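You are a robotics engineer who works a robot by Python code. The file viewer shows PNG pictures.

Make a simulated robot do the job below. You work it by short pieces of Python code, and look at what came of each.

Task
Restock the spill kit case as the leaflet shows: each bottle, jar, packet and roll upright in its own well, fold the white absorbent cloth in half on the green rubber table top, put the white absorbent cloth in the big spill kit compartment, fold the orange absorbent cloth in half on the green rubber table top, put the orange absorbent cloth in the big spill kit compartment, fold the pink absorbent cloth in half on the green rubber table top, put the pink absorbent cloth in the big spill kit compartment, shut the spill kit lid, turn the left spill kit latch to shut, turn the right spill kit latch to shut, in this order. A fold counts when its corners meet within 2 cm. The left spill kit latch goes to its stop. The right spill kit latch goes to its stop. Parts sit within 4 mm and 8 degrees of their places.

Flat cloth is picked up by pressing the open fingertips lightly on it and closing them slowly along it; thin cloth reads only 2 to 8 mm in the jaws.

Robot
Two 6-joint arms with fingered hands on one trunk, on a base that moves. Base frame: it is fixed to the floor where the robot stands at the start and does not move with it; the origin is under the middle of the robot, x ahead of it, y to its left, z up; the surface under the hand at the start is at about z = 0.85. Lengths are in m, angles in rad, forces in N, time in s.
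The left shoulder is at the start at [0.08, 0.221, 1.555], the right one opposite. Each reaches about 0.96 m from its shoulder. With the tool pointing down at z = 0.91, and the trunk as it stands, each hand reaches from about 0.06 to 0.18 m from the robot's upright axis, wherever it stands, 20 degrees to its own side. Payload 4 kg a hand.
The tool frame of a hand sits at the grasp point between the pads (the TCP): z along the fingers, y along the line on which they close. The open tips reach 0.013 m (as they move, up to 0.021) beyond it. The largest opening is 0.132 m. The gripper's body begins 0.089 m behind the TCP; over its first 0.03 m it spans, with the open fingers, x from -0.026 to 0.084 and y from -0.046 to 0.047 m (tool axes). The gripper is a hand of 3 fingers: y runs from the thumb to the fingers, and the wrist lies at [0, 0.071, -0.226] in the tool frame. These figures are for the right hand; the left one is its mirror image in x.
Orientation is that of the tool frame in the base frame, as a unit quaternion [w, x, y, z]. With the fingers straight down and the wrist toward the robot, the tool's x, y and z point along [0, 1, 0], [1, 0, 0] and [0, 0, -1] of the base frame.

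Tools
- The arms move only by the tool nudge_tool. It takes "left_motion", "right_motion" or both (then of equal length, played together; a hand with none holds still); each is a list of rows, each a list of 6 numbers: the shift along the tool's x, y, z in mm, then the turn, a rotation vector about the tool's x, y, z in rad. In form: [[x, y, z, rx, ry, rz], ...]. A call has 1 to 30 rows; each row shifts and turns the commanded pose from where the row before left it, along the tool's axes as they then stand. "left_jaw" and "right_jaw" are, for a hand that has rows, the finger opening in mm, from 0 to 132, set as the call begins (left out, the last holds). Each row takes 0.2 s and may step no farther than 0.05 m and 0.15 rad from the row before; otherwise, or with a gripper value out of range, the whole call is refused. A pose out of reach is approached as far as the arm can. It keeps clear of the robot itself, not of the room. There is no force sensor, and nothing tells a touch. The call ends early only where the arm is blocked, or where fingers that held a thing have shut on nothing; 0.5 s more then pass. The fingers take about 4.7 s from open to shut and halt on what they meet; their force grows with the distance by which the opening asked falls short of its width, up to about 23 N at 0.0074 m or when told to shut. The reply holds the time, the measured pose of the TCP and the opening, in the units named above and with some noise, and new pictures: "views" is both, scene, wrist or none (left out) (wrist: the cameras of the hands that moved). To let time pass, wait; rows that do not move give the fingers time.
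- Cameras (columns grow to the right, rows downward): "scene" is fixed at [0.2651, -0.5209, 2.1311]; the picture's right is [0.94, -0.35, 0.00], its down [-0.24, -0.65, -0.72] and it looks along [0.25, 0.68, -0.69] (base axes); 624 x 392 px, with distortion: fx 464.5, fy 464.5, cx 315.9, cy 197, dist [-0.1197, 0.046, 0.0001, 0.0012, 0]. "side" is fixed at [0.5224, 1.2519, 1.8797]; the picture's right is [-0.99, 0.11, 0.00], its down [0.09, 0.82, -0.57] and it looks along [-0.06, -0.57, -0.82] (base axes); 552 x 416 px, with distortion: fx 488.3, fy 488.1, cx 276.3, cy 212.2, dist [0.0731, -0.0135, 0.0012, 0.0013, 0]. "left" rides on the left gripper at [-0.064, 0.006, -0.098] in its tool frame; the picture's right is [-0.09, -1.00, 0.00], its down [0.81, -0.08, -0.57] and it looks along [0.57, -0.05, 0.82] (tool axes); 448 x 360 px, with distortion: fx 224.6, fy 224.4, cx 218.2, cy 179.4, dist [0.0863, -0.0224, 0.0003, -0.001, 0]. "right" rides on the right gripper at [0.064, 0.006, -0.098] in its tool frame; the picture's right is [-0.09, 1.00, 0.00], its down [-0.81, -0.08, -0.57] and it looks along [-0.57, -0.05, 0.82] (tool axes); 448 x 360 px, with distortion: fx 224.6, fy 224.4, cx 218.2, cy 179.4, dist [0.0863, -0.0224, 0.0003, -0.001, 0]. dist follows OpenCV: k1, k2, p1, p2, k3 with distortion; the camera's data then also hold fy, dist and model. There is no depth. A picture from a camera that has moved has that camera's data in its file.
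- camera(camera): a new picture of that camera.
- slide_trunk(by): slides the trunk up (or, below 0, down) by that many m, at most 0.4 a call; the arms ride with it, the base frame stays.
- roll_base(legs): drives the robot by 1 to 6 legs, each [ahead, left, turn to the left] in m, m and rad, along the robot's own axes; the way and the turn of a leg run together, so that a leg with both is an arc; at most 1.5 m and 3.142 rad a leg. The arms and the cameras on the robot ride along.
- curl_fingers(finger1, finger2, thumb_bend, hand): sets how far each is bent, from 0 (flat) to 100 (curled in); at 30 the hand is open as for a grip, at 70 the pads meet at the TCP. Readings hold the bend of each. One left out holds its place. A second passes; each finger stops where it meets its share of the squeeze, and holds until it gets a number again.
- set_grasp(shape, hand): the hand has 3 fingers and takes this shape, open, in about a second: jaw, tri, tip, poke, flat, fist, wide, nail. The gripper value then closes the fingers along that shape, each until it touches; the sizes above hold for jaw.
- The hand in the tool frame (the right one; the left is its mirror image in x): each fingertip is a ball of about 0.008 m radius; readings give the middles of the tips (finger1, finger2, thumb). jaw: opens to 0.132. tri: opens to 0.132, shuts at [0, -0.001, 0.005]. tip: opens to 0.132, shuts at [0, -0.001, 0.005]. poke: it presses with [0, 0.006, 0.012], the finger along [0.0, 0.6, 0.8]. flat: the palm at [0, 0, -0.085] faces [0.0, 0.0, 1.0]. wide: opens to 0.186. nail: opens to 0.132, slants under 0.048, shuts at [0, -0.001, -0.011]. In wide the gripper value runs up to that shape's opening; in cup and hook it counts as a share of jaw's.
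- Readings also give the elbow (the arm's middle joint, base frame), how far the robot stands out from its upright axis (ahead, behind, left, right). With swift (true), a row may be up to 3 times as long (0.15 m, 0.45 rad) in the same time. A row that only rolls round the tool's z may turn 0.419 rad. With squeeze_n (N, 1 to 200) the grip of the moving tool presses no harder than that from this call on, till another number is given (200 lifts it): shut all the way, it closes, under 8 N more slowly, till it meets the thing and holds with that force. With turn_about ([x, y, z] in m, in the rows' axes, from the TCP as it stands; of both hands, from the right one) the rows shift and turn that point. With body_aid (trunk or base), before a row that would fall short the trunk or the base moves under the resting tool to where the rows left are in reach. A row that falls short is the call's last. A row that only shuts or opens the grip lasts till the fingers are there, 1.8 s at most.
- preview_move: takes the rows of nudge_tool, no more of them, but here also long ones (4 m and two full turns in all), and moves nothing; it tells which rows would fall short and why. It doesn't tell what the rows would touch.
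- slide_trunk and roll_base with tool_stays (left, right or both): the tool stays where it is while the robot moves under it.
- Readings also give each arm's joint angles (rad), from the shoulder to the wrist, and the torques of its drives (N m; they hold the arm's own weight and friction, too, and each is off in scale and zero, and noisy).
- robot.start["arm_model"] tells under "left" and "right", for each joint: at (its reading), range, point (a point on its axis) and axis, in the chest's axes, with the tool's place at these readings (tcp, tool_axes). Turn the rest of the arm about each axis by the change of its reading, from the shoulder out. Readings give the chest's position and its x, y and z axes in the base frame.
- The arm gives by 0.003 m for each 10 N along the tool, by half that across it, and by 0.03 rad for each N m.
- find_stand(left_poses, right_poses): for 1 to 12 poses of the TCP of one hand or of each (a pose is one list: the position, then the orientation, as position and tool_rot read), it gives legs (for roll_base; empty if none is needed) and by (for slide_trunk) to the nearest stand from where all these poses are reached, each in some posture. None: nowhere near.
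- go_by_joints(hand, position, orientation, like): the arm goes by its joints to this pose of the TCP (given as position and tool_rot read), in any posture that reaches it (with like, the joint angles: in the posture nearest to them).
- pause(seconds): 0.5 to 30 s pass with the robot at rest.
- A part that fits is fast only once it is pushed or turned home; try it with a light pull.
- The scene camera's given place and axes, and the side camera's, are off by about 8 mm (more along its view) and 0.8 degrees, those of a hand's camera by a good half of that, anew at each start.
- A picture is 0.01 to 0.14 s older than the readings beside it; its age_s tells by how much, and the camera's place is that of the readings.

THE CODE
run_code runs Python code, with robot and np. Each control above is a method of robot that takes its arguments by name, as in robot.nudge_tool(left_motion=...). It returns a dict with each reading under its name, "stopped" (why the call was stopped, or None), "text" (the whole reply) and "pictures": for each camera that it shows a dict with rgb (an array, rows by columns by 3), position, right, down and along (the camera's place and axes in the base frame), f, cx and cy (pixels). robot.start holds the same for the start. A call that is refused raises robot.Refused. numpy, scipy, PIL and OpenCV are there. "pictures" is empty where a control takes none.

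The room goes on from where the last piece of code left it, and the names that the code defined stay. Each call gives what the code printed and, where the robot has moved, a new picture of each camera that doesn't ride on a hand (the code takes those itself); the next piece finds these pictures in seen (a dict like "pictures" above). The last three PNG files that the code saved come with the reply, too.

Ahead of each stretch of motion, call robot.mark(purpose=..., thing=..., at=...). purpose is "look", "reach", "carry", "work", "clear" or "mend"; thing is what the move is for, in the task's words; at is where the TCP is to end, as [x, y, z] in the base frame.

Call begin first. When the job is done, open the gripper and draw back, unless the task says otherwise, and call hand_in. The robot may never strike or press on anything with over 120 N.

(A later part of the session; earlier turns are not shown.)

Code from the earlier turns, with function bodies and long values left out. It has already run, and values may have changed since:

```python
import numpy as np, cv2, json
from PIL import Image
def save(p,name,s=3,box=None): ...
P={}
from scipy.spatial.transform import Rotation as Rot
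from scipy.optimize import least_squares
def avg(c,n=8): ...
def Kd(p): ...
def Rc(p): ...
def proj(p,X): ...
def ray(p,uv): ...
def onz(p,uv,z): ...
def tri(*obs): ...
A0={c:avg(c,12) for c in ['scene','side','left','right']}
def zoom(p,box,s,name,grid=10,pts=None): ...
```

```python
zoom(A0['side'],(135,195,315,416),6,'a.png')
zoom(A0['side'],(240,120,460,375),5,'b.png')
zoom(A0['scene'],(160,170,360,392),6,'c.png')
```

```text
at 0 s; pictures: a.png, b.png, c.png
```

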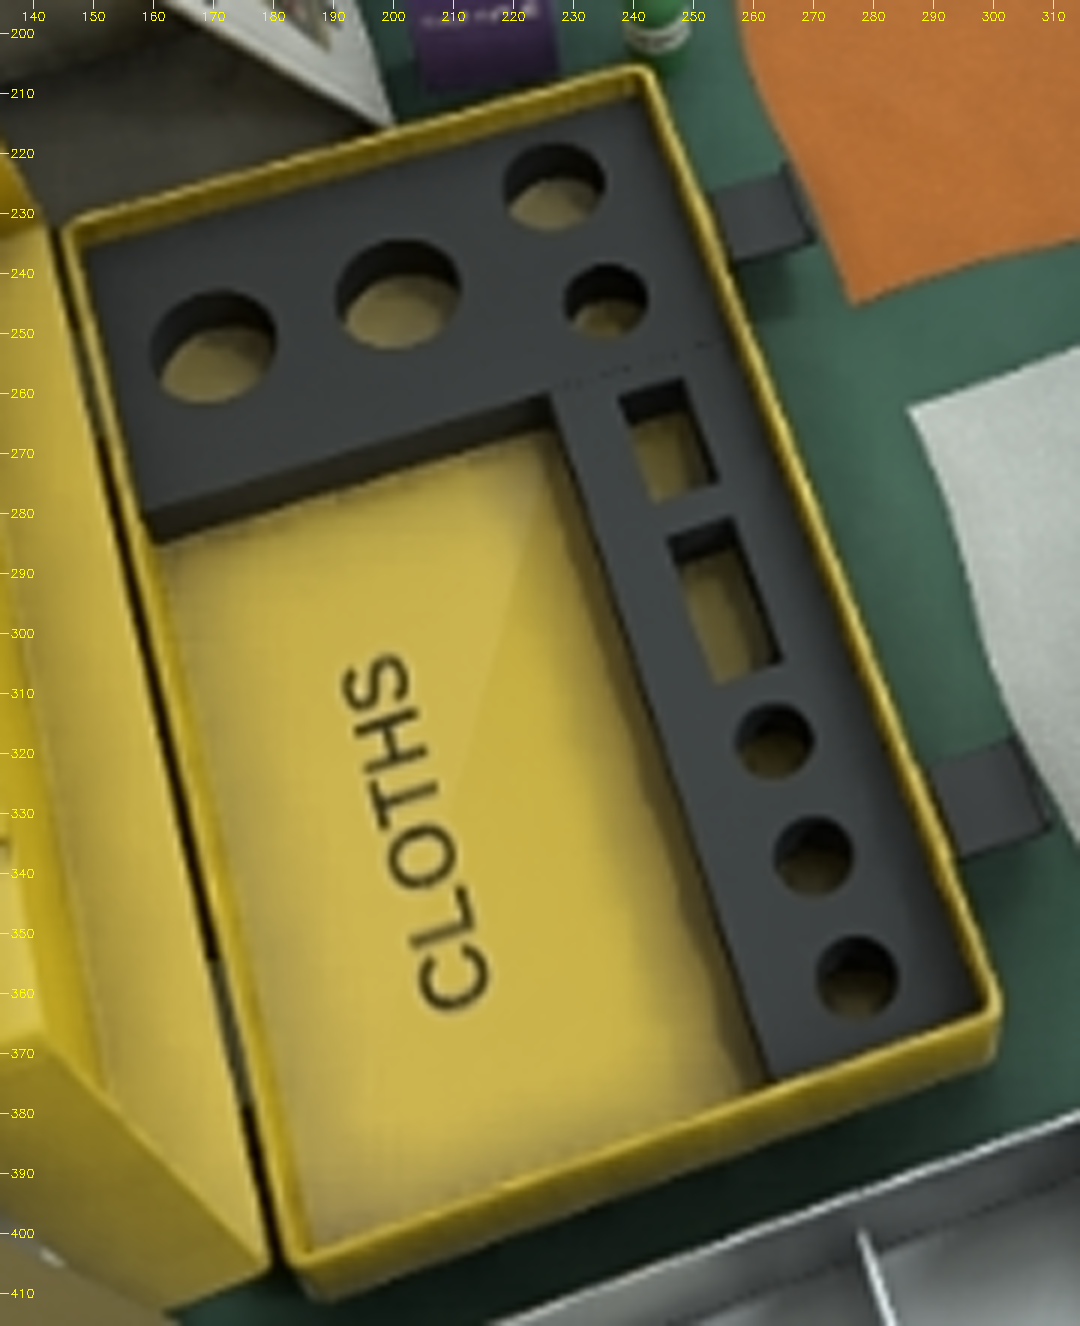

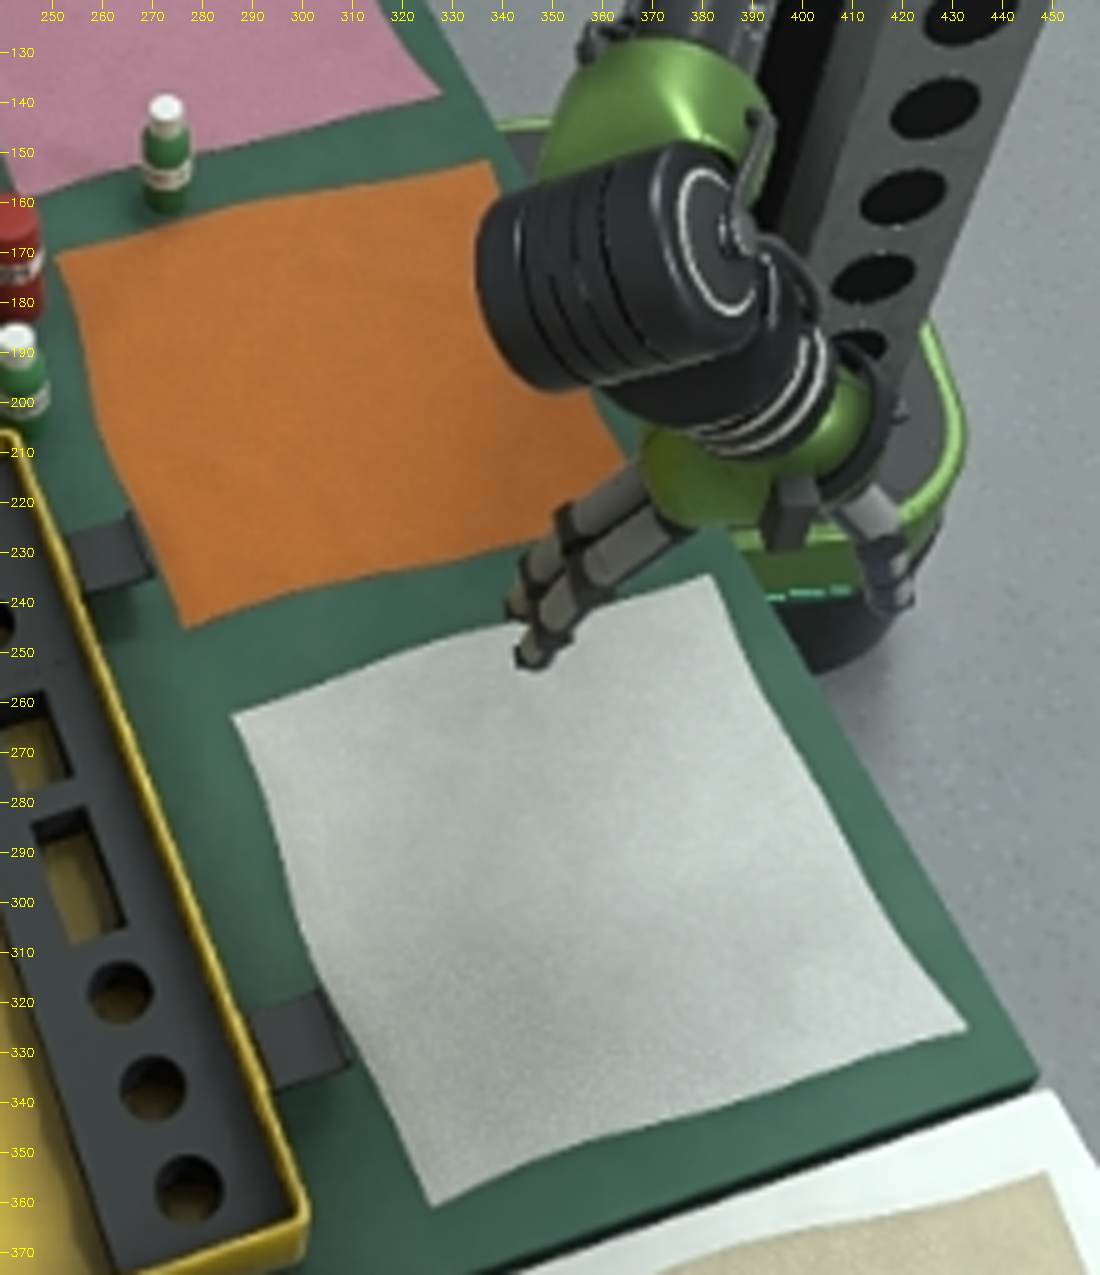

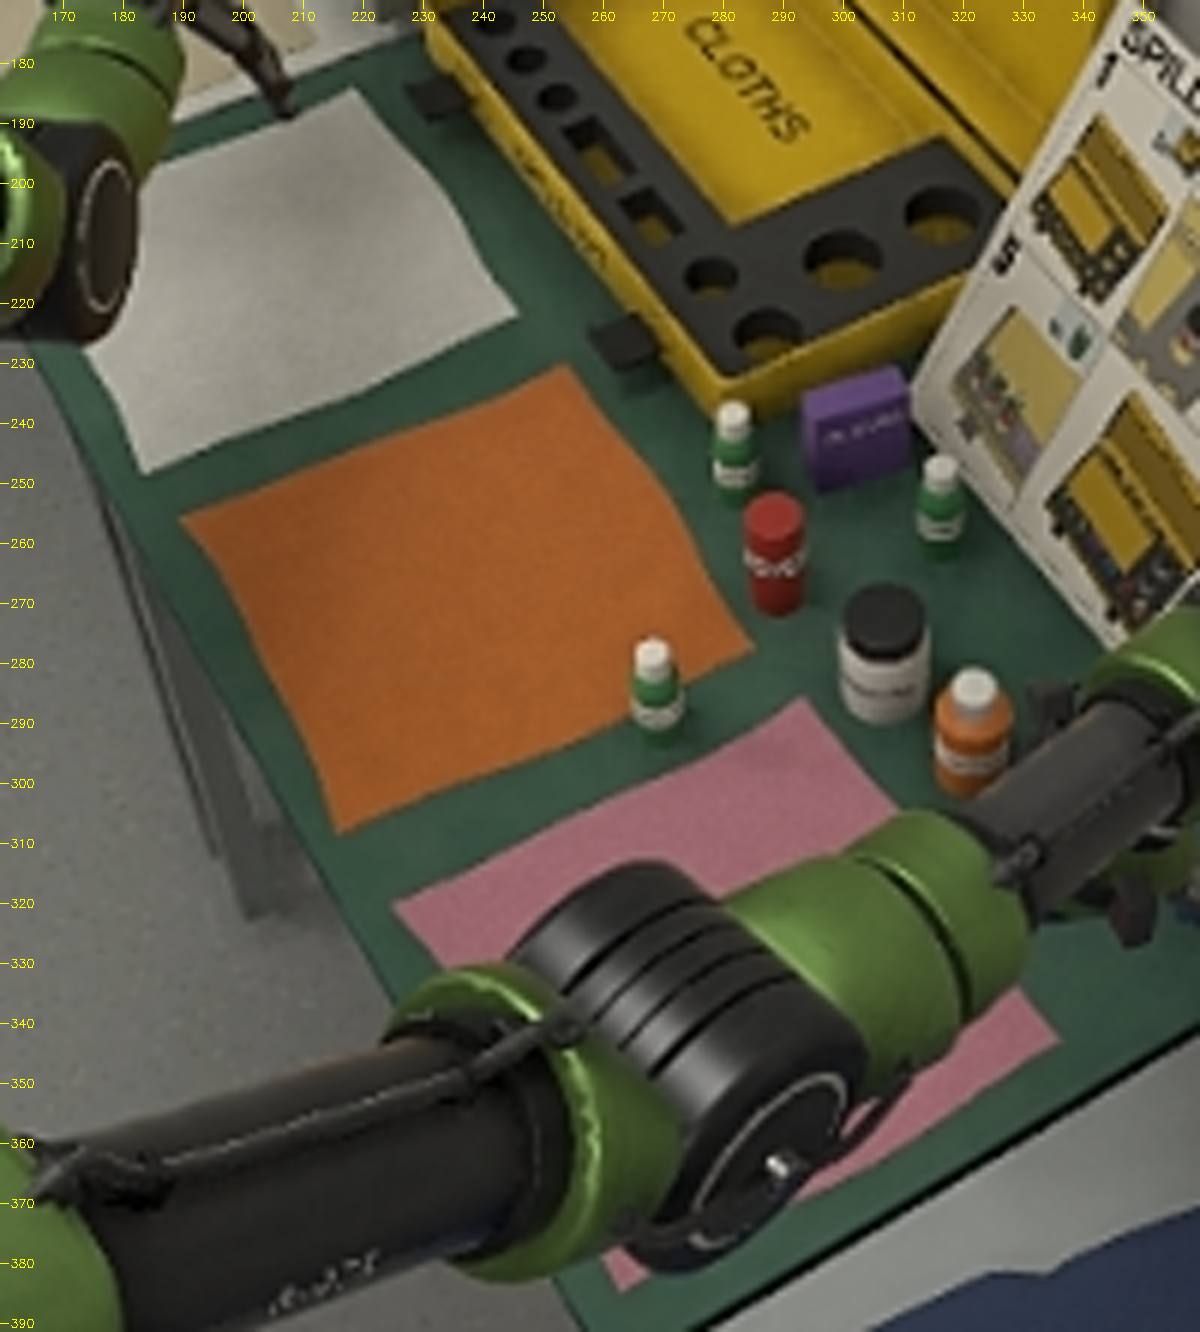

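```python
def Z(box,s):
    return lambda x,y:(box[0]+x/s-.5,box[1]+y/s-.5)
sb=Z((160,80),9); sa=Z((135,195),6); sc_=Z((240,120),5); c8=Z((220,140),8); c6=Z((160,170),6); h3=Z((0,0),3); l8=Z((305,160),8)
def q2R(q): return Rot.from_quat([q[1],q[2],q[3],q[0]]).as_matrix()
def R2q(R):
    q=Rot.from_matrix(R).as_quat(); return [q[3],q[0],q[1],q[2]]
for c in A0: A0[c]['cam']=c
S0=robot.start
for h in ['left','right']:
    A0[h]['tp']=np.array(S0[h+'_position']);A0[h]['tR']=q2R(S0[h+'_tool_rot'])
OBS=[] # (name,pic,uv,sigma)
def ob(n,p,uv,s=0.4): OBS.append((n,p,np.array(uv,float),s))
sd=A0['side'];sn=A0['scene']
for n,a,b in [('gA',sb(1019,553),c8(389,1110)),('gB',sb(382,781),c8(773,863)),('gC',sb(749,966),c8(497,792)),('red',sb(734,752),c8(552,927)),('jar1',sb(595,562),c8(698,1060)),('org',sb(494,395),c8(819,1156)),
 ('F_red',sa(607,301),c8(468,607)),('F_j1',sa(398,294),c8(644,587)),('F_j2',sa(213,346),c8(777,527)),('F_g1',sa(775,741),c8(262,370)),('F_g2',sa(814,855),c8(221,319)),('F_g3',sa(858,977),c8(181,270)),('F_c',sa(549,392),c8(498,545)),
 ('T_wFL',sc_(433,1208),c6(353,87)),('T_wFR',sc_(231,714),c6(519,316)),('T_wNR',sc_(711,574),c6(144,475)),
 ('T_oFL',sc_(187,630),c6(567,364)),('T_oFR',sc_(56,256),c6(755,649)),('T_oNR',sc_(489,159),c6(336,835)),
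 ('T_pNL',sc_(442,93),c6(392,905)),('T_pFR',sb(550,199),c6(1061,1040)),('T_pNR',sb(1243,37),c6(622,1292))]:
    ob(n,sd,a);ob(n,sn,b)
ob('F_org',sd,sa(554,187))
ob('T_wNL',sd,sc_(968,1028));ob('T_wNL',A0['left'],h3(874,562),.6);ob('T_wFL',A0['left'],h3(365,611),.6);ob('T_pFR',A0['right'],h3(664,151),.6)
ob('T_oNL',sn,c6(178,516));ob('T_pFL',sn,c6(805,697))
CAL={c:np.zeros(6) for c in ['scene','side','left','right']}
def corr(p,cal=None):
    d=(cal or CAL)[p['cam']]; q=dict(p); R=Rc(p)
    q['position']=p['position']+d[:3]@R
    R2=Rot.from_rotvec(d[3:]).as_matrix()@R
    q['right'],q['down'],q['along']=R2
    return q
KNOWN={}
def bundle(verbose=True):
    global CAL,PT,ZT,ZF
    names=sorted({o[0] for o in OBS if o[0] not in KNOWN}); cams=list(CAL)
    x0=[CAL[c] for c in cams]+[[0.85,0.88]]
    for n in names:
        oo=[(corr(o[1]),o[2]) for o in OBS if o[0]==n]
        x0.append(tri(*oo)[0] if len(oo)>1 and n[:2] not in('T_','F_') else onz(*oo[0],0.85 if n[0]=='T' else 0.88))
    x0=np.concatenate(x0)
    def un(x):
        cal={c:x[6*i:6*i+6] for i,c in enumerate(cams)}
        pt={n:x[26+3*i:29+3*i] for i,n in enumerate(names)}; pt.update(KNOWN)
        return cal,x[24],x[25],pt
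    def f(x):
        cal,zt,zf,pt=un(x); r=[]; cache={}
        for n,p,uv,s in OBS:
            if id(p) not in cache: cache[id(p)]=corr(p,cal)
            r.append((proj(cache[id(p)],pt[n])-uv)/s)
        for c in cams:
            k=1 if c in('scene','side') else .55
            r.append(cal[c]/(k*np.array([.005,.005,.009,.009,.009,.009])))
        for n in names:
            if n[:2]=='T_': r.append([(pt[n][2]-zt)/.0005])
            if n[:2]=='F_': r.append([(pt[n][2]-zf)/.0002])
        r.append([(zt-.85)/.01])
        return np.concatenate(r)
    s=least_squares(f,x0,loss='soft_l1',x_scale=.001)
    CAL,ZT,ZF,PT=un(s.x)
    if verbose:
        print('cost',s.cost,'ZT',ZT,'ZF',ZF)
        for c in cams: print(c,CAL[c])
        r=f(s.x)
        for n in sorted(PT): print(n,PT[n],[(o[1]['cam'],np.round(r[2*i:2*i+2]*o[3],1).tolist()) for i,o in enumerate(OBS) if o[0]==n])
bundle()
for h in ['left','right']:
    tips=np.array(S0[h+'_fingertips'])@A0[h]['tR'].T+A0[h]['tp']
    print(h,[proj(corr(A0[c]),tips) for c in ['side','scene',h]])
```

```text
cost 7.326884671950771 ZT 0.8562948215169878 ZF 0.8902197173188094
scene [-0.0013  0.0008 -0.0075  0.0036 -0.0059  0.0054]
side [ 0.0028 -0.005   0.0007 -0.0064  0.0067 -0.0004]
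left [-0.0014 -0.0003  0.0056 -0.0003  0.0014  0.0004]
right [ 0.0001 -0.0006 -0.0011 -0.0005 -0.0001 -0.    ]
F_c [0.579  0.6727 0.8902] [('side', [-0.1, -0.2]), ('scene', [-0.3, -0.4])]
F_g1 [0.5053 0.8256 0.8902] [('side', [0.0, 0.1]), ('scene', [0.0, 0.2])]
F_g2 [0.4957 0.8689 0.8902] [('side', [0.0, 0.1]), ('scene', [0.1, 0.2])]
F_g3 [0.4853 0.9129 0.8902] [('side', [-0.0, 0.1]), ('scene', [-0.0, 0.2])]
F_j1 [0.6357 0.6217 0.8902] [('side', [0.1, -0.1]), ('scene', [0.1, -0.2])]
F_j2 [0.7079 0.6373 0.8902] [('side', [0.1, -0.1]), ('scene', [0.1, -0.2])]
F_org [0.5719 0.5781 0.8902] [('side', [0.0, 0.0])]
F_red [0.5539 0.635  0.8902] [('side', [0.0, 0.1]), ('scene', [0.1, 0.2])]
T_oFL [0.4551 0.6271 0.8562] [('side', [-0.2, -0.1]), ('scene', [-0.4, -0.2])]
T_oFR [0.4995 0.3817 0.8562] [('side', [-0.0, -0.1]), ('scene', [-0.1, -0.1])]
T_oNL [0.2079 0.5867 0.8563] [('scene', [0.0, -0.0])]
T_oNR [0.2516 0.3398 0.8563] [('side', [0.1, 0.0]), ('scene', [0.2, 0.0])]
T_pFL [0.5156 0.3406 0.8563] [('scene', [0.0, -0.0])]
T_pFR [0.5692 0.0978 0.8563] [('side', [-0.2, -0.1]), ('scene', [-0.2, 0.0]), ('right', [0.0, -0.0])]
T_pNL [0.2698 0.2874 0.8564] [('side', [-0.0, 0.2]), ('scene', [-0.0, 0.2])]
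T_pNR [0.3249 0.0454 0.8564] [('side', [-0.1, 0.1]), ('scene', [-0.1, 0.1])]
T_wFL [0.3836 0.9204 0.8563] [('side', [-0.0, 0.0]), ('scene', [0.1, 0.1]), ('left', [0.1, 0.0])]
T_wFR [0.4388 0.6763 0.8562] [('side', [0.1, -0.1]), ('scene', [0.1, -0.3])]
T_wNL [0.1383 0.8668 0.8563] [('side', [0.1, -0.0]), ('left', [-0.2, -0.0])]
T_wNR [0.1934 0.6246 0.8563] [('side', [-0.1, 0.0]), ('scene', [-0.1, 0.1])]
gA [0.4342 0.3466 0.928 ] [('side', [0.0, 0.0]), ('scene', [0.1, -0.0])]
gB [0.623  0.4141 0.9283] [('side', [0.2, 0.0]), ('scene', [0.3, -0.1])]
gC [0.5247 0.492  0.9276] [('side', [0.0, 0.0]), ('scene', [0.0, -0.0])]
jar1 [0.5592 0.3315 0.9234] [('side', [0.0, 0.0]), ('scene', [0.1, -0.0])]
org [0.586  0.266  0.9307] [('side', [-0.0, -0.0]), ('scene', [-0.1, 0.0])]
red [0.5236 0.4137 0.9274] [('side', [-0.1, -0.0]), ('scene', [-0.1, 0.0])]
left [array([[342.7963, 241.5403],
       [345.3215, 251.6048],
       [415.2603, 239.1141]]), array([[207.7932, 188.4338],
       [206.3809, 184.2184],
       [165.4716, 195.9487]]), array([[ 59.2437, 129.3686],
       [ 76.0453, 173.5096],
       [364.6966, 177.1103]])]
right [array([[191.255 ,  62.7114],
       [190.9473,  56.913 ],
       [242.7585,  55.6958]]), array([[364.4308, 322.4085],
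       [368.1943, 329.3202],
       [316.7431, 342.4831]]), array([[370.6407, 133.4117],
       [358.637 , 176.4657],
       [ 83.6942, 179.2668]])]
at 0 s; pictures: none, as the robot has not moved
```

```python
TH=np.radians(12.6); U=np.array([np.cos(TH),np.sin(TH),0]); V=np.array([-np.sin(TH),np.cos(TH),0]); W=np.array([0,0,1.])
RT=np.array([U,V,W]).T
def T2B(x): return np.asarray(x,float)@RT.T
def B2T(x): return np.asarray(x,float)@RT
def top(p,z,u0,u1,v0,v1,res=0.001,name=None,grid=0.02,pts=None):
    # picture: up = +u, left = +v
    us=np.arange(u1,u0,-res); vs=np.arange(v1,v0,-res)
    G=np.stack(np.broadcast_arrays(us[:,None],vs[None,:],z),-1)
    uv=proj(corr(p),T2B(G)).astype(np.float32)
    im=cv2.remap(p['rgb'],uv[...,0],uv[...,1],cv2.INTER_CUBIC)
    if name:
        o=im.copy()
        if grid:
            for u in np.arange(np.ceil(u0/grid)*grid,u1,grid):
                y=int(round((u1-u)/res)); cv2.line(o,(0,y),(8,y),(255,255,0),1); cv2.putText(o,'%d'%round(u*1000),(10,y+4),0,0.4,(255,255,0),1)
            for v in np.arange(np.ceil(v0/grid)*grid,v1,grid):
                x=int(round((v1-v)/res)); cv2.line(o,(x,0),(x,8),(255,255,0),1); cv2.putText(o,'%d'%round(v*1000),(x-12,20),0,0.4,(255,255,0),1)
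        if pts is not None:
            for q in pts: cv2.circle(o,(int(round((v1-q[1])/res)),int(round((u1-q[0])/res))),2,(255,0,255),-1)
        Image.fromarray(o).save(name)
    return im
for n in sorted(PT): print(n,B2T(PT[n]))
top(sd,ZF,0.56,0.92,0.36,0.86,0.0004,'a.png')
top(sd,ZT,0.26,0.96,-0.1,0.9,0.0007,'b.png',0.05)
top(sn,ZT,0.26,0.96,-0.1,0.9,0.0007,'c.png',0.05);
```

```text
F_c [0.7118 0.5302 0.8902]
F_g1 [0.6733 0.6954 0.8902]
F_g2 [0.6733 0.7399 0.8902]
F_g3 [0.6728 0.7851 0.8902]
F_j1 [0.756  0.4681 0.8902]
F_j2 [0.8298 0.4676 0.8902]
F_org [0.6843 0.4394 0.8902]
F_red [0.6791 0.4989 0.8902]
T_oFL [0.581  0.5127 0.8562]
T_oFR [0.5708 0.2635 0.8562]
T_oNL [0.3309 0.5272 0.8563]
T_oNR [0.3197 0.2767 0.8563]
T_pFL [0.5775 0.22   0.8563]
T_pFR [ 0.5768 -0.0288  0.8563]
T_pNL [0.326  0.2216 0.8564]
T_pNR [ 0.327  -0.0266  0.8564]
T_wFL [0.5752 0.8146 0.8563]
T_wFR [0.5758 0.5643 0.8562]
T_wNL [0.3241 0.8157 0.8563]
T_wNR [0.325  0.5674 0.8563]
gA [0.4993 0.2436 0.928 ]
gB [0.6984 0.2682 0.9283]
gC [0.6194 0.3657 0.9276]
jar1 [0.618  0.2015 0.9234]
org [0.6299 0.1318 0.9307]
red [0.6013 0.2895 0.9274]
at 0 s; pictures: a.png, b.png, c.png
```

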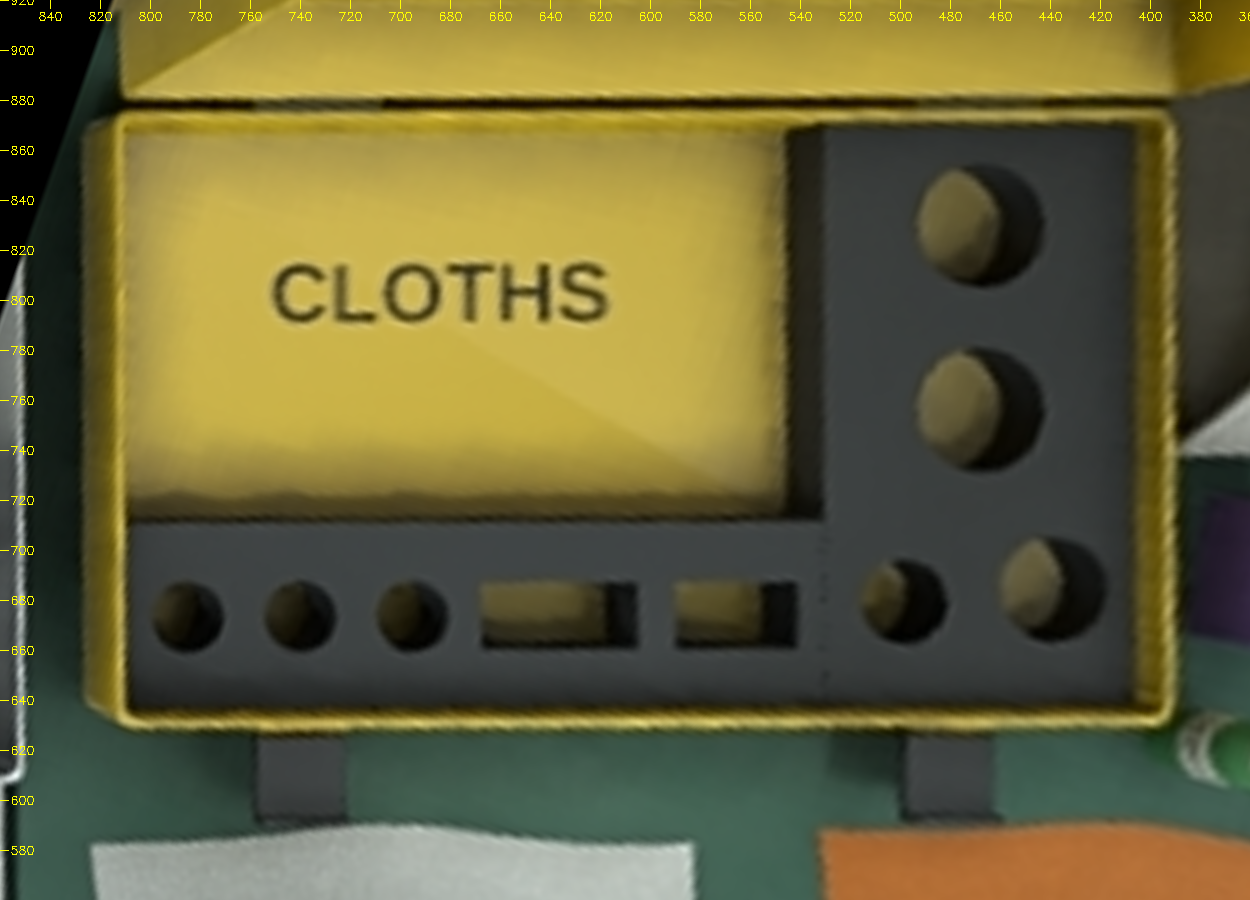

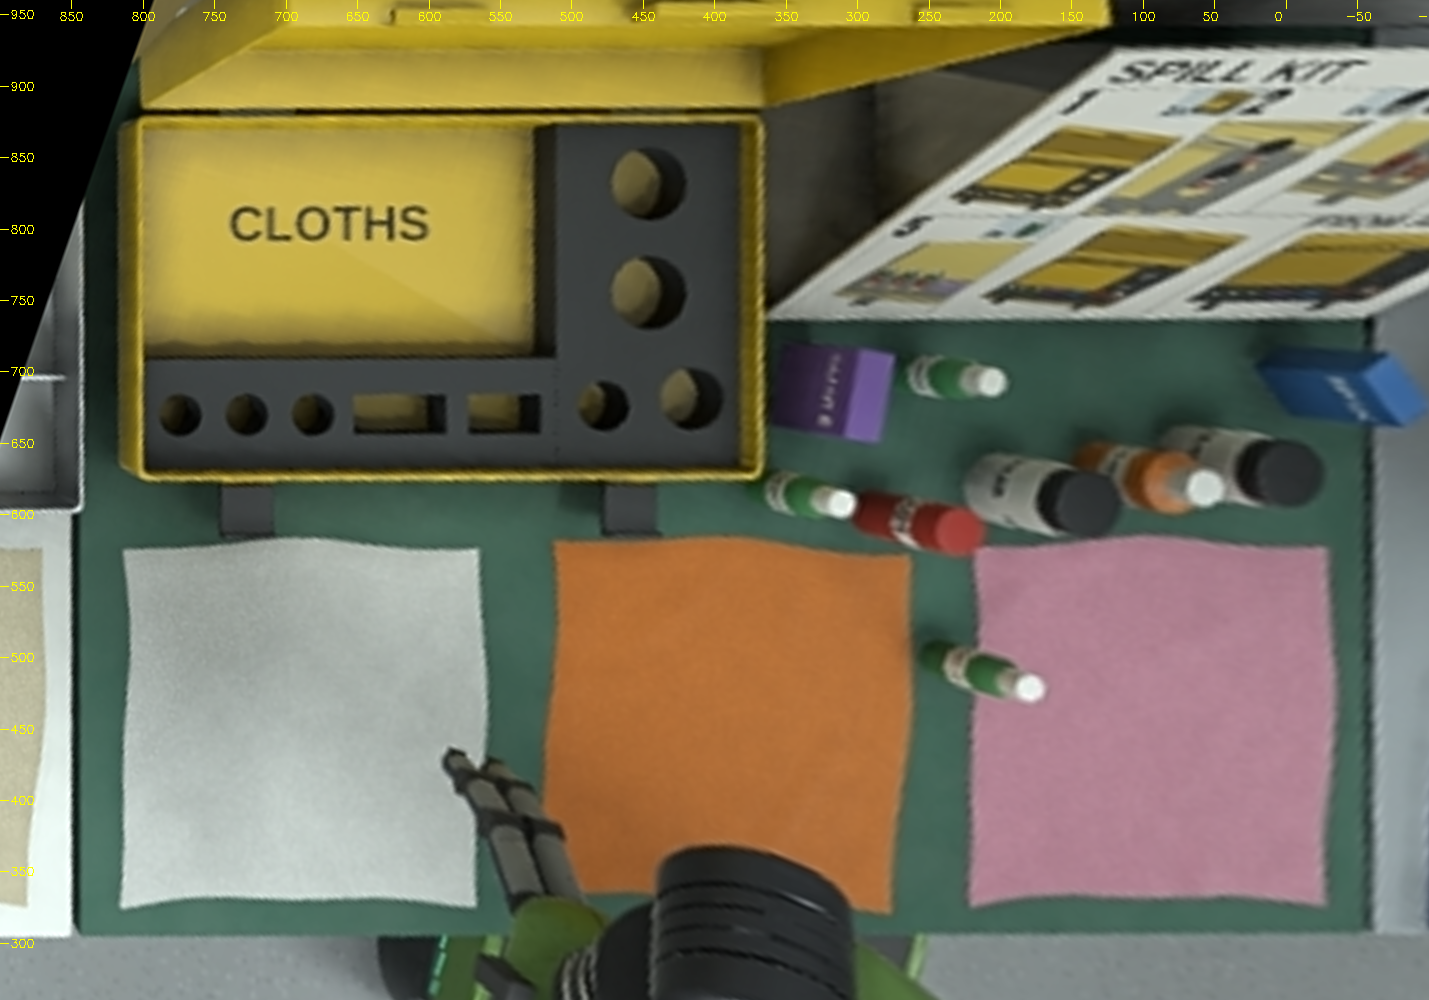

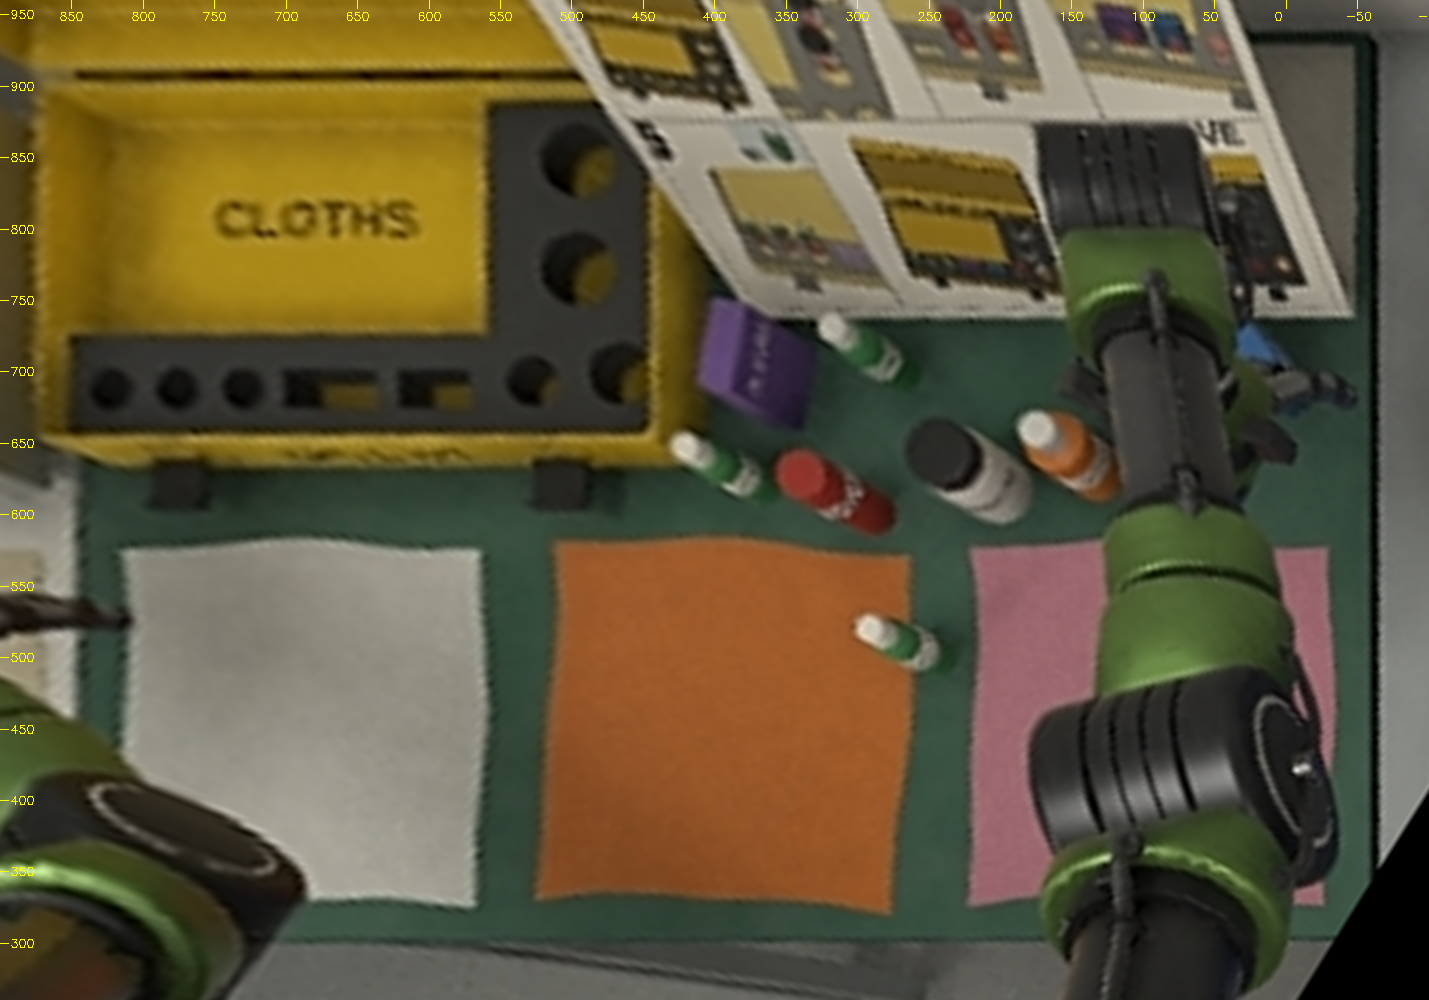

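```python
AM=robot.start['arm_model']
JI=[0,1,3,4,5,6]
MD={}
for h in AM:
    m=AM[h]
    u_,s_,vt_=np.linalg.svd(np.array(m['tool_axes']).T)
    MD[h]=dict(at=np.array(m['at'])[JI],rng=np.array(m['range'])[JI],pt=np.array(m['point'])[JI],ax=np.array(m['axis'])[JI],tcp=np.array(m['tcp']),R=u_@vt_)
    MD[h]['ax']/=np.linalg.norm(MD[h]['ax'],axis=1,keepdims=True)
def rodr(a,t):
    K=np.array([[0,-a[2],a[1]],[a[2],0,-a[0]],[-a[1],a[0],0]]); return np.eye(3)+np.sin(t)*K+(1-np.cos(t))*K@K
def fk(h,q):
    m=MD[h];R=np.eye(3);t=np.zeros(3);pts=[];axs=[]
    for i in range(6):
        pts.append(R@m['pt'][i]+t);axs.append(R@m['ax'][i])
        Ri=rodr(m['ax'][i],q[i]-m['at'][i]); t=R@(m['pt'][i]-Ri@m['pt'][i])+t; R=R@Ri
    return R@m['tcp']+t,R@m['R'],np.array(pts),np.array(axs)
def rv(R): return cv2.Rodrigues(np.ascontiguousarray(R))[0].ravel()
def ik(h,p,R,q0,it=60,clip=True):
    q=np.array(q0,float);m=MD[h]
    for i in range(it):
        pp,RR,pts,axs=fk(h,q)
        e=np.r_[p-pp,0.3*rv(R@RR.T)]
        if np.linalg.norm(e)<1e-4:break
        J=np.r_[np.cross(axs,pp-pts).T,0.3*axs.T]
        dq=J.T@np.linalg.solve(J@J.T+1e-4*np.eye(6),e)
        q+=dq*min(1,0.4/max(abs(dq).max(),1e-9))
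        if clip:q=np.clip(q,m['rng'][:,0],m['rng'][:,1])
    return q,np.linalg.norm(e)
def Rz(a): return rodr(np.array([0,0,1.]),a)
RD=np.array([[0,1,0],[1,0,0],[0,0,-1.]])
def TR(yaw,tilt=0,roll=0):
    # tool rotation in table frame; yaw(deg): direction thumb->fingers from +u toward +v ; tilt about tool x ; roll about tool y
    return Rz(np.radians(yaw))@RD@rodr(np.array([1.,0,0]),np.radians(tilt))@rodr(np.array([0,1.,0]),np.radians(roll))
def chestT(st): # st: u,v,heading(deg, table frame),chest z
    return np.array([st[0],st[1],st[3]])+Rz(np.radians(st[2]))@np.array([0.004,0.0035,0]),Rz(np.radians(st[2]))@np.array(S0['chest axes']).T
def ikT(h,st,p,R,q0,**k):
    c,Rc_=chestT(st); return ik(h,Rc_.T@(np.array(p)-c),Rc_.T@R,q0,**k)
def marg(h,q): return min((q-MD[h]['rng'][:,0]).min(),(MD[h]['rng'][:,1]-q).min())
for h in MD:
    p_,R_,pts,axs=fk(h,MD[h]['at']); print(h,p_+S0['chest position'],np.linalg.norm(np.diff(pts,axis=0),axis=1))
    print((pts-p_)@R_)
zoom(sd,(70,30,210,230),6,'a.png')
zoom(sd,(70,160,200,416),5,'b.png')
zoom(sn,(265,85,375,210),9,'c.png')
```

```text
left [0.2522 0.7406 1.026 ] [0.1036 0.377  0.1158 0.2326 0.0701]
[[-0.5173 -0.1709 -0.6355]
 [-0.5175 -0.1709 -0.5319]
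 [-0.3117 -0.0748 -0.2311]
 [-0.2098 -0.0272 -0.2037]
 [ 0.0001  0.0708 -0.2257]
 [ 0.0001  0.0257 -0.172 ]]
right [0.5634 0.055  0.9898] [0.1037 0.3769 0.1158 0.2326 0.0701]
[[-0.2745 -0.4822 -0.67  ]
 [-0.2744 -0.4821 -0.5663]
 [-0.1468 -0.2253 -0.3217]
 [-0.1018 -0.1346 -0.2655]
 [ 0.      0.0707 -0.2256]
 [-0.      0.0257 -0.1719]]
at 0 s; pictures: a.png, b.png, c.png
```

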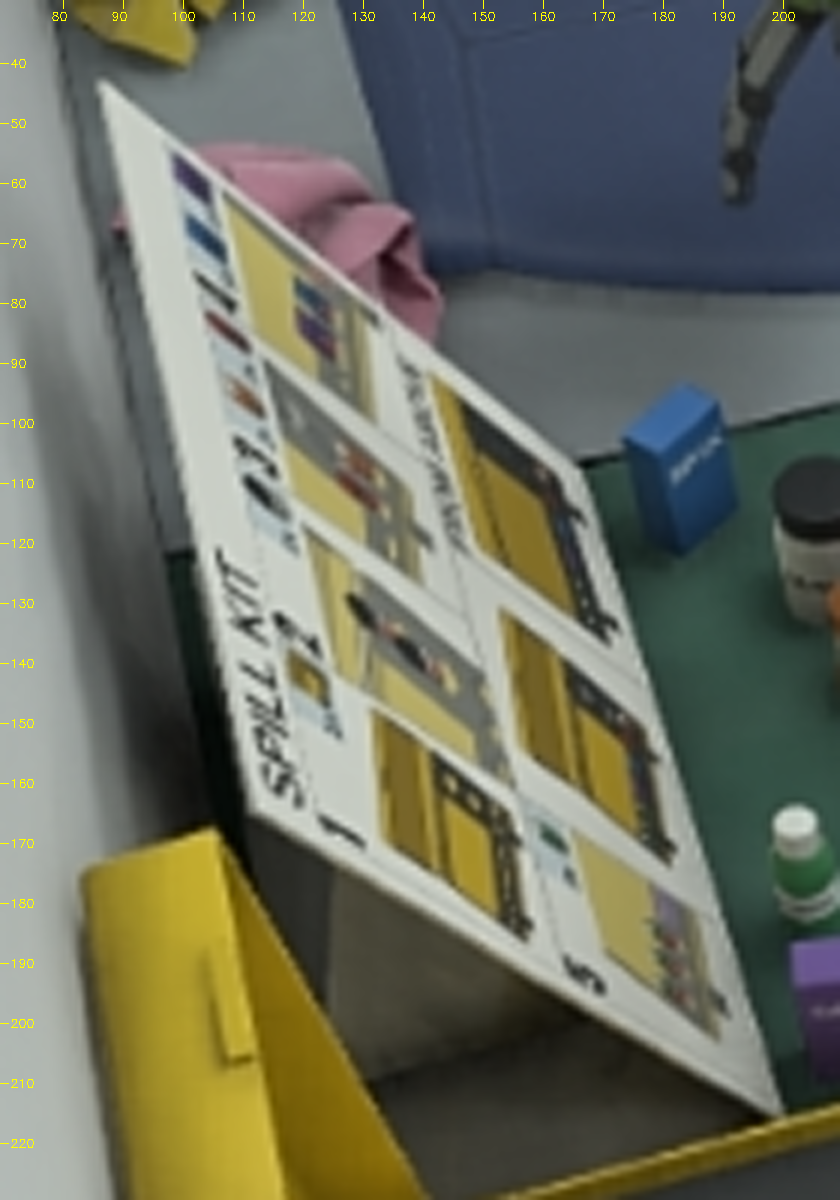

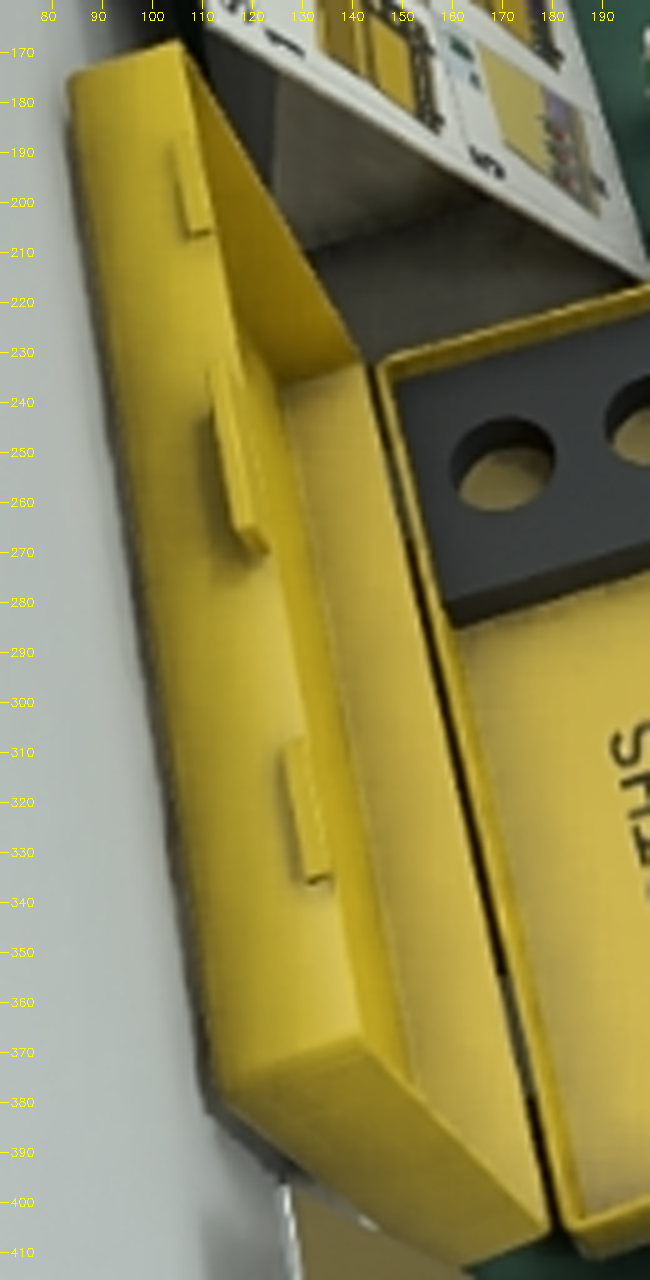

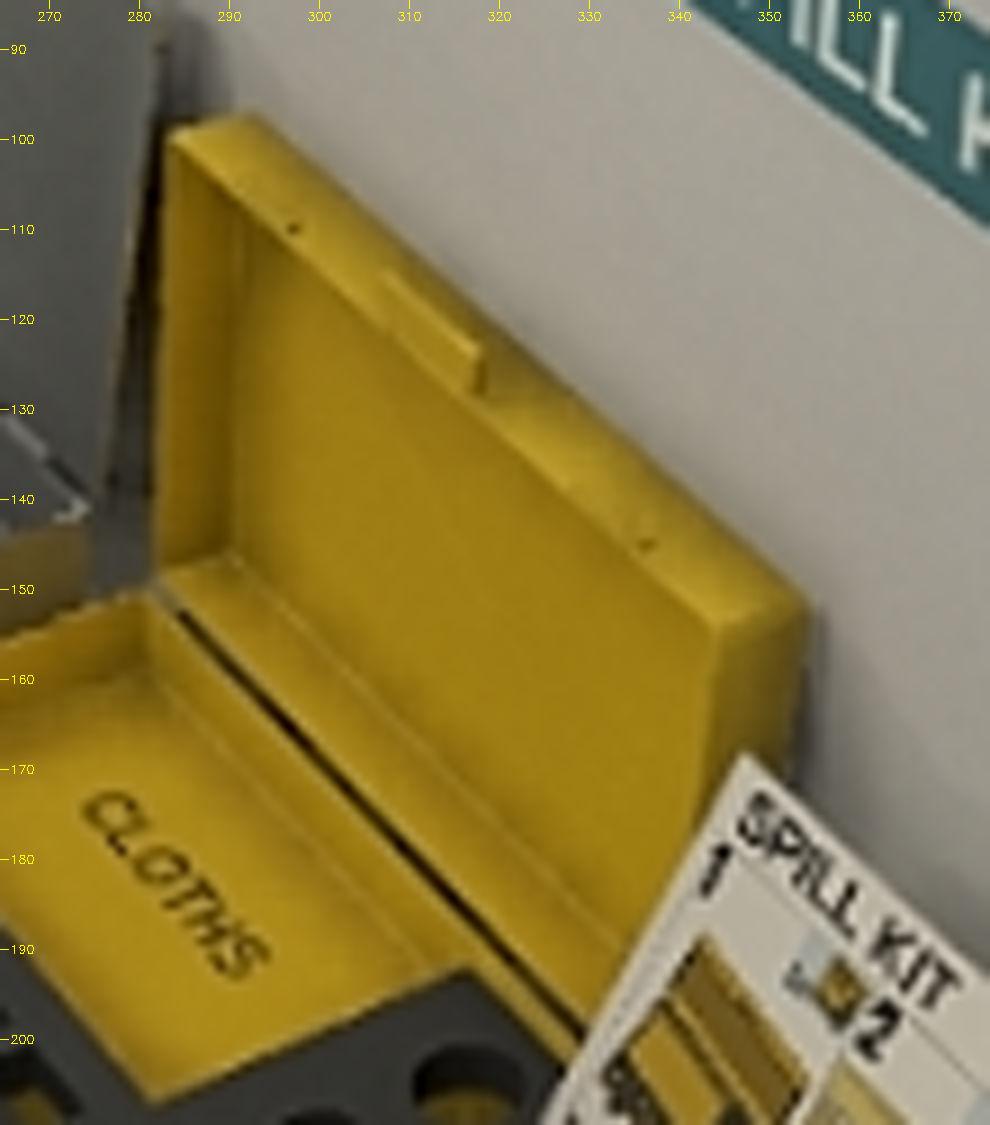

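```python
za=Z((70,30),6);zb=Z((70,160),5);zc=Z((265,85),9)
csd,csn=corr(sd),corr(sn)
def t2(n,a,b):
    X,e=tri((csd,a),(csn,b)); print(n,B2T(X),e); return B2T(X)
t2('leaf TL',za(248,812),l8(342,67));t2('leaf TR',za(100,80),l8(1027,712));t2('leaf BR',za(580,465),l8(622,1300));t2('leaf BL',za(780,1112),l8(55,625))
t2('lid rim L',zb(358,1035),zc(170,135));t2('lid rim R',zb(180,42),zc(716,622));t2('lid top R',zb(70,78),zc(805,600));t2('lid top L',zb(220,1085),zc(250,115))
t2('tab R',zb(215,368),zc(478,348));t2('tab L',zb(250,530),zc(388,272))
t2('rim FL',sa(990,1005),c8(85,245));t2('rim FR',sa(645,70),c8(487,748));t2('rim BL',sa(295,1260),c8(490,88))
for i,(a,b) in enumerate([(sb(376,964),c8(735,765)),(sb(586,940),c8(603,800)),(sb(595,1003),c8(587,767)),(sb(384,1029),c8(716,730))]): t2('purple%d'%i,a,b)
t2('latchL a',sa(1020,736),c8(93,405));t2('latchL b',sa(1054,825),c8(56,358));t2('latchR a',sa(790,160),c8(340,735));t2('latchR b',sa(818,240),c8(302,682))
for z in (0.92,0.925,0.93):
  print(z,'blue',B2T(onz(csd,[sb(124,205),sb(218,123),sb(270,150),sb(176,233)],z)), 'jar2',B2T(onz(csd,sb(419,282),z)))
print('blue bottom',B2T(onz(csd,[sb(210,386),sb(298,305),sb(158,355)],ZT)))
print('purple bottom',B2T(onz(csd,[sb(412,1178),sb(612,1150)],ZT)),B2T(onz(csn,[c8(612,900),c8(735,858)],ZT)))
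print('wells',B2T(onz(csd,[sa(617,396),sa(684,378),sa(720,484),sa(652,504),sa(665,538),sa(733,517),sa(784,661),sa(714,684)],ZF)))
```

```text
leaf TL [0.8885 0.3712 1.1186] [0.8, 0.8]
leaf TR [ 0.8876 -0.0484  1.1193] [0.4, 0.4]
leaf BR [ 0.7372 -0.0509  0.8624] [0.8, 0.8]
leaf BL [0.7388 0.3639 0.8599] [0.6, 0.6]
lid rim L [0.8963 0.8144 1.1497] [0.3, 0.3]
lid rim R [0.8963 0.4065 1.1519] [1.2, 1.2]
lid top R [0.9387 0.4057 1.1455] [0.3, 0.3]
lid top L [0.9371 0.8141 1.1465] [0.5, 0.5]
tab R [0.9015 0.5787 1.173 ] [1.2, 1.2]
tab L [0.9003 0.6451 1.1716] [1.7, 1.7]
rim FL [0.635  0.8132 0.9053] [0.9, 0.9]
rim FR [0.6358 0.4067 0.9067] [0.9, 0.9]
rim BL [0.8722 0.8151 0.9041] [0.4, 0.4]
purple0 [0.7161 0.3274 0.9228] [0.0, 0.0]
purple1 [0.658  0.3398 0.9241] [1.1, 1.1]
purple2 [0.6619 0.3607 0.9228] [0.6, 0.6]
purple3 [0.7198 0.3495 0.9222] [0.4, 0.4]
latchL a [0.5908 0.7209 0.8886] [1.5, 1.5]
latchL b [0.5903 0.7575 0.8922] [0.3, 0.3]
latchR a [0.5903 0.4598 0.8927] [0.3, 0.3]
latchR b [0.5916 0.4991 0.8909] [0.4, 0.4]
0.92 blue [[ 0.7171  0.0013  0.92  ]
 [ 0.6805 -0.0265  0.92  ]
 [ 0.6676 -0.0087  0.92  ]
 [ 0.7044  0.0191  0.92  ]] jar2 [0.6375 0.0654 0.92  ]
0.925 blue [[ 0.7174  0.007   0.925 ]
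 [ 0.681  -0.0206  0.925 ]
 [ 0.6682 -0.0029  0.925 ]
 [ 0.7048  0.0248  0.925 ]] jar2 [0.6383 0.0708 0.925 ]
0.93 blue [[ 0.7178  0.0128  0.93  ]
 [ 0.6815 -0.0148  0.93  ]
 [ 0.6688  0.0029  0.93  ]
 [ 0.7052  0.0304  0.93  ]] jar2 [0.639  0.0762 0.93  ]
blue bottom [[ 0.7048  0.0216  0.8563]
 [ 0.6688 -0.0059  0.8563]
 [ 0.7177  0.0021  0.8563]]
purple bottom [[0.7208 0.3528 0.8563]
 [0.664  0.3621 0.8563]] [[0.6589 0.3389 0.8563]
 [0.7178 0.33   0.8563]]
wells [[0.6873 0.5412 0.8902]
 [0.6605 0.542  0.8902]
 [0.661  0.5906 0.8902]
 [0.6878 0.5903 0.8902]
 [0.6873 0.6055 0.8902]
 [0.6606 0.6055 0.8902]
 [0.6606 0.6671 0.8902]
 [0.6874 0.6673 0.8902]]
at 0 s; pictures: none, as the robot has not moved
```

```python
print('leg',B2T(onz(csn,c6(250,920),0)),B2T(onz(csn,c6(215,855),0)))
for z in (0.15,0.25,0.35): print('base',z,B2T(onz(csd,[sc_(500,125),sc_(925,325),sc_(960,440),sc_(930,500),sc_(740,540)],z))[:,:2].tolist())
rng=np.random.default_rng(0)
def sols(h,st,p,R,n=1):
    out=[]
    for s5 in (-1.5,0,1.5):
      for s7 in (-2,0,2):
        q0=MD[h]['at'].copy(); q0[0]=0;q0[1]=0.8;q0[2]=0.9;q0[3]=s5;q0[4]=-1.2;q0[5]=s7
        q,e=ikT(h,st,p,R,q0,it=40)
        if e<1e-3 and q[4]<0.3 and not any(abs(q-o).max()<.05 for o in out): out.append(q)
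    return out
def scan(h,st,p,tilt=0,step=30):
    s=''
    for yaw in range(-180,180,step):
        o=sols(h,st,p,TR(yaw,tilt))
        s+=' %4d:%s'%(yaw,'%.2f'%max(marg(h,q) for q in o) if o else ' -- ')
    return s
for st in [(0.08,0.33,0,1.555),(0.08,0.33,0,1.42)]:
  print(st)
  for h,p in [('right',(0.638,0.069,.91)),('right',(0.618,0.2,.91)),('right',(0.83,0.468,.91)),('right',(0.68,0.44,.91)),('right',(0.674,0.566,.91)),('left',(0.618,0.2,.91)),('left',(0.69,0.34,.91)),('left',(0.83,0.468,.91)),('left',(0.673,0.785,.91))]:
    print(h,p,scan(h,st,p))
```

```text
leg [0.3382 0.805  0.    ] [0.338  0.8824 0.    ]
base 0.15 [[-0.022911224191593887, -0.3306459394867201], [-0.28394716973307077, 0.019560176228869967], [-0.25022543835498723, 0.14220892246033895], [-0.1952895781027439, 0.18975911159705658], [-0.025791254119140287, 0.17446842408468016]]
base 0.25 [[0.023377160016489835, -0.2477863485227236], [-0.22258709658922524, 0.08219957250466711], [-0.19081238995768193, 0.19776682753488647], [-0.13904841546018706, 0.2425715646687442], [0.020663417207384484, 0.22816373060906914]]
base 0.35 [[0.06966554422457337, -0.16492675755872774], [-0.16122702344537992, 0.1448389687804641], [-0.1313993415603769, 0.25332473260943356], [-0.08280725281763042, 0.2953840177404315], [0.06711808853390926, 0.2818590371334581]]
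(0.08, 0.33, 0, 1.555)
right (0.638, 0.069, 0.91)  -180: --  -150:0.72 -120:0.68  -90:0.38  -60:0.15  -30:0.01    0: --    30:0.04   60:0.21   90:0.47  120:0.78  150:0.51
right (0.618, 0.2, 0.91)  -180:0.16 -150:0.36 -120:0.84  -90:0.52  -60:0.24  -30:0.04    0: --    30: --    60:0.08   90:0.30  120:0.60  150:0.84
right (0.83, 0.468, 0.91)  -180: --  -150: --  -120: --   -90: --   -60: --   -30: --     0: --    30: --    60: --    90: --   120: --   150: -- 
right (0.68, 0.44, 0.91)  -180:0.68 -150: --  -120:0.67  -90:0.39  -60: --   -30: --     0: --    30: --    60: --    90: --   120: --   150:0.18
right (0.674, 0.566, 0.91)  -180: --  -150: --  -120: --   -90: --   -60: --   -30: --     0: --    30: --    60: --    90: --   120: --   150: -- 
left (0.618, 0.2, 0.91)  -180:0.83 -150:0.72 -120: --   -90: --   -60: --   -30: --     0: --    30: --    60:0.54   90:0.85  120:0.49  150:0.08
left (0.69, 0.34, 0.91)  -180:0.46 -150:0.89 -120:0.62  -90: --   -60: --   -30: --     0: --    30: --    60:0.31   90:0.76  120:0.84  150:0.10
left (0.83, 0.468, 0.91)  -180: --  -150: --  -120: --   -90: --   -60: --   -30: --     0: --    30: --    60: --    90: --   120: --   150: -- 
left (0.673, 0.785, 0.91)  -180:0.53 -150:0.02 -120:0.78  -90:0.79  -60:0.50  -30: --     0: --    30: --    60: --    90: --   120:0.63  150:0.90
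(0.08, 0.33, 0, 1.42)
right (0.638, 0.069, 0.91)  -180: --  -150:0.53 -120:0.37  -90:0.07  -60: --   -30: --     0: --    30: --    60: --    90:0.17  120:0.46  150:0.36
right (0.618, 0.2, 0.91)  -180:0.09 -150:0.23 -120:0.51  -90:0.22  -60: --   -30: --     0: --    30: --    60: --    90: --   120:0.30  150:0.58
right (0.83, 0.468, 0.91)  -180: --  -150: --  -120: --   -90: --   -60: --   -30: --     0: --    30: --    60: --    90: --   120: --   150: -- 
right (0.68, 0.44, 0.91)  -180:0.54 -150: --  -120:0.44  -90:0.62  -60:0.36  -30:0.18    0: --    30: --    60: --    90:0.18  120:0.32  150:0.58
right (0.674, 0.566, 0.91)  -180:0.69 -150:0.14 -120:0.30  -90:0.63  -60: --   -30: --     0: --    30: --    60: --    90: --   120: --   150: -- 
left (0.618, 0.2, 0.91)  -180:0.61 -150:0.46 -120:0.19  -90: --   -60: --   -30: --     0: --    30:0.07   60:0.32   90:0.60  120:0.32  150:0.02
left (0.69, 0.34, 0.91)  -180:0.31 -150:0.59 -120:0.32  -90:0.06  -60: --   -30: --     0: --    30: --    60:0.17   90:0.44  120:0.62  150:0.03
left (0.83, 0.468, 0.91)  -180:0.03 -150:0.69 -120:0.52  -90: --   -60: --   -30: --     0: --    30: --    60: --    90: --   120:0.71  150:0.39
left (0.673, 0.785, 0.91)  -180:0.36 -150: --  -120:0.56  -90:0.46  -60:0.18  -30: --     0: --    30: --    60: --    90:0.02  120:0.28  150:0.56
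at 0 s; pictures: none, as the robot has not moved
```

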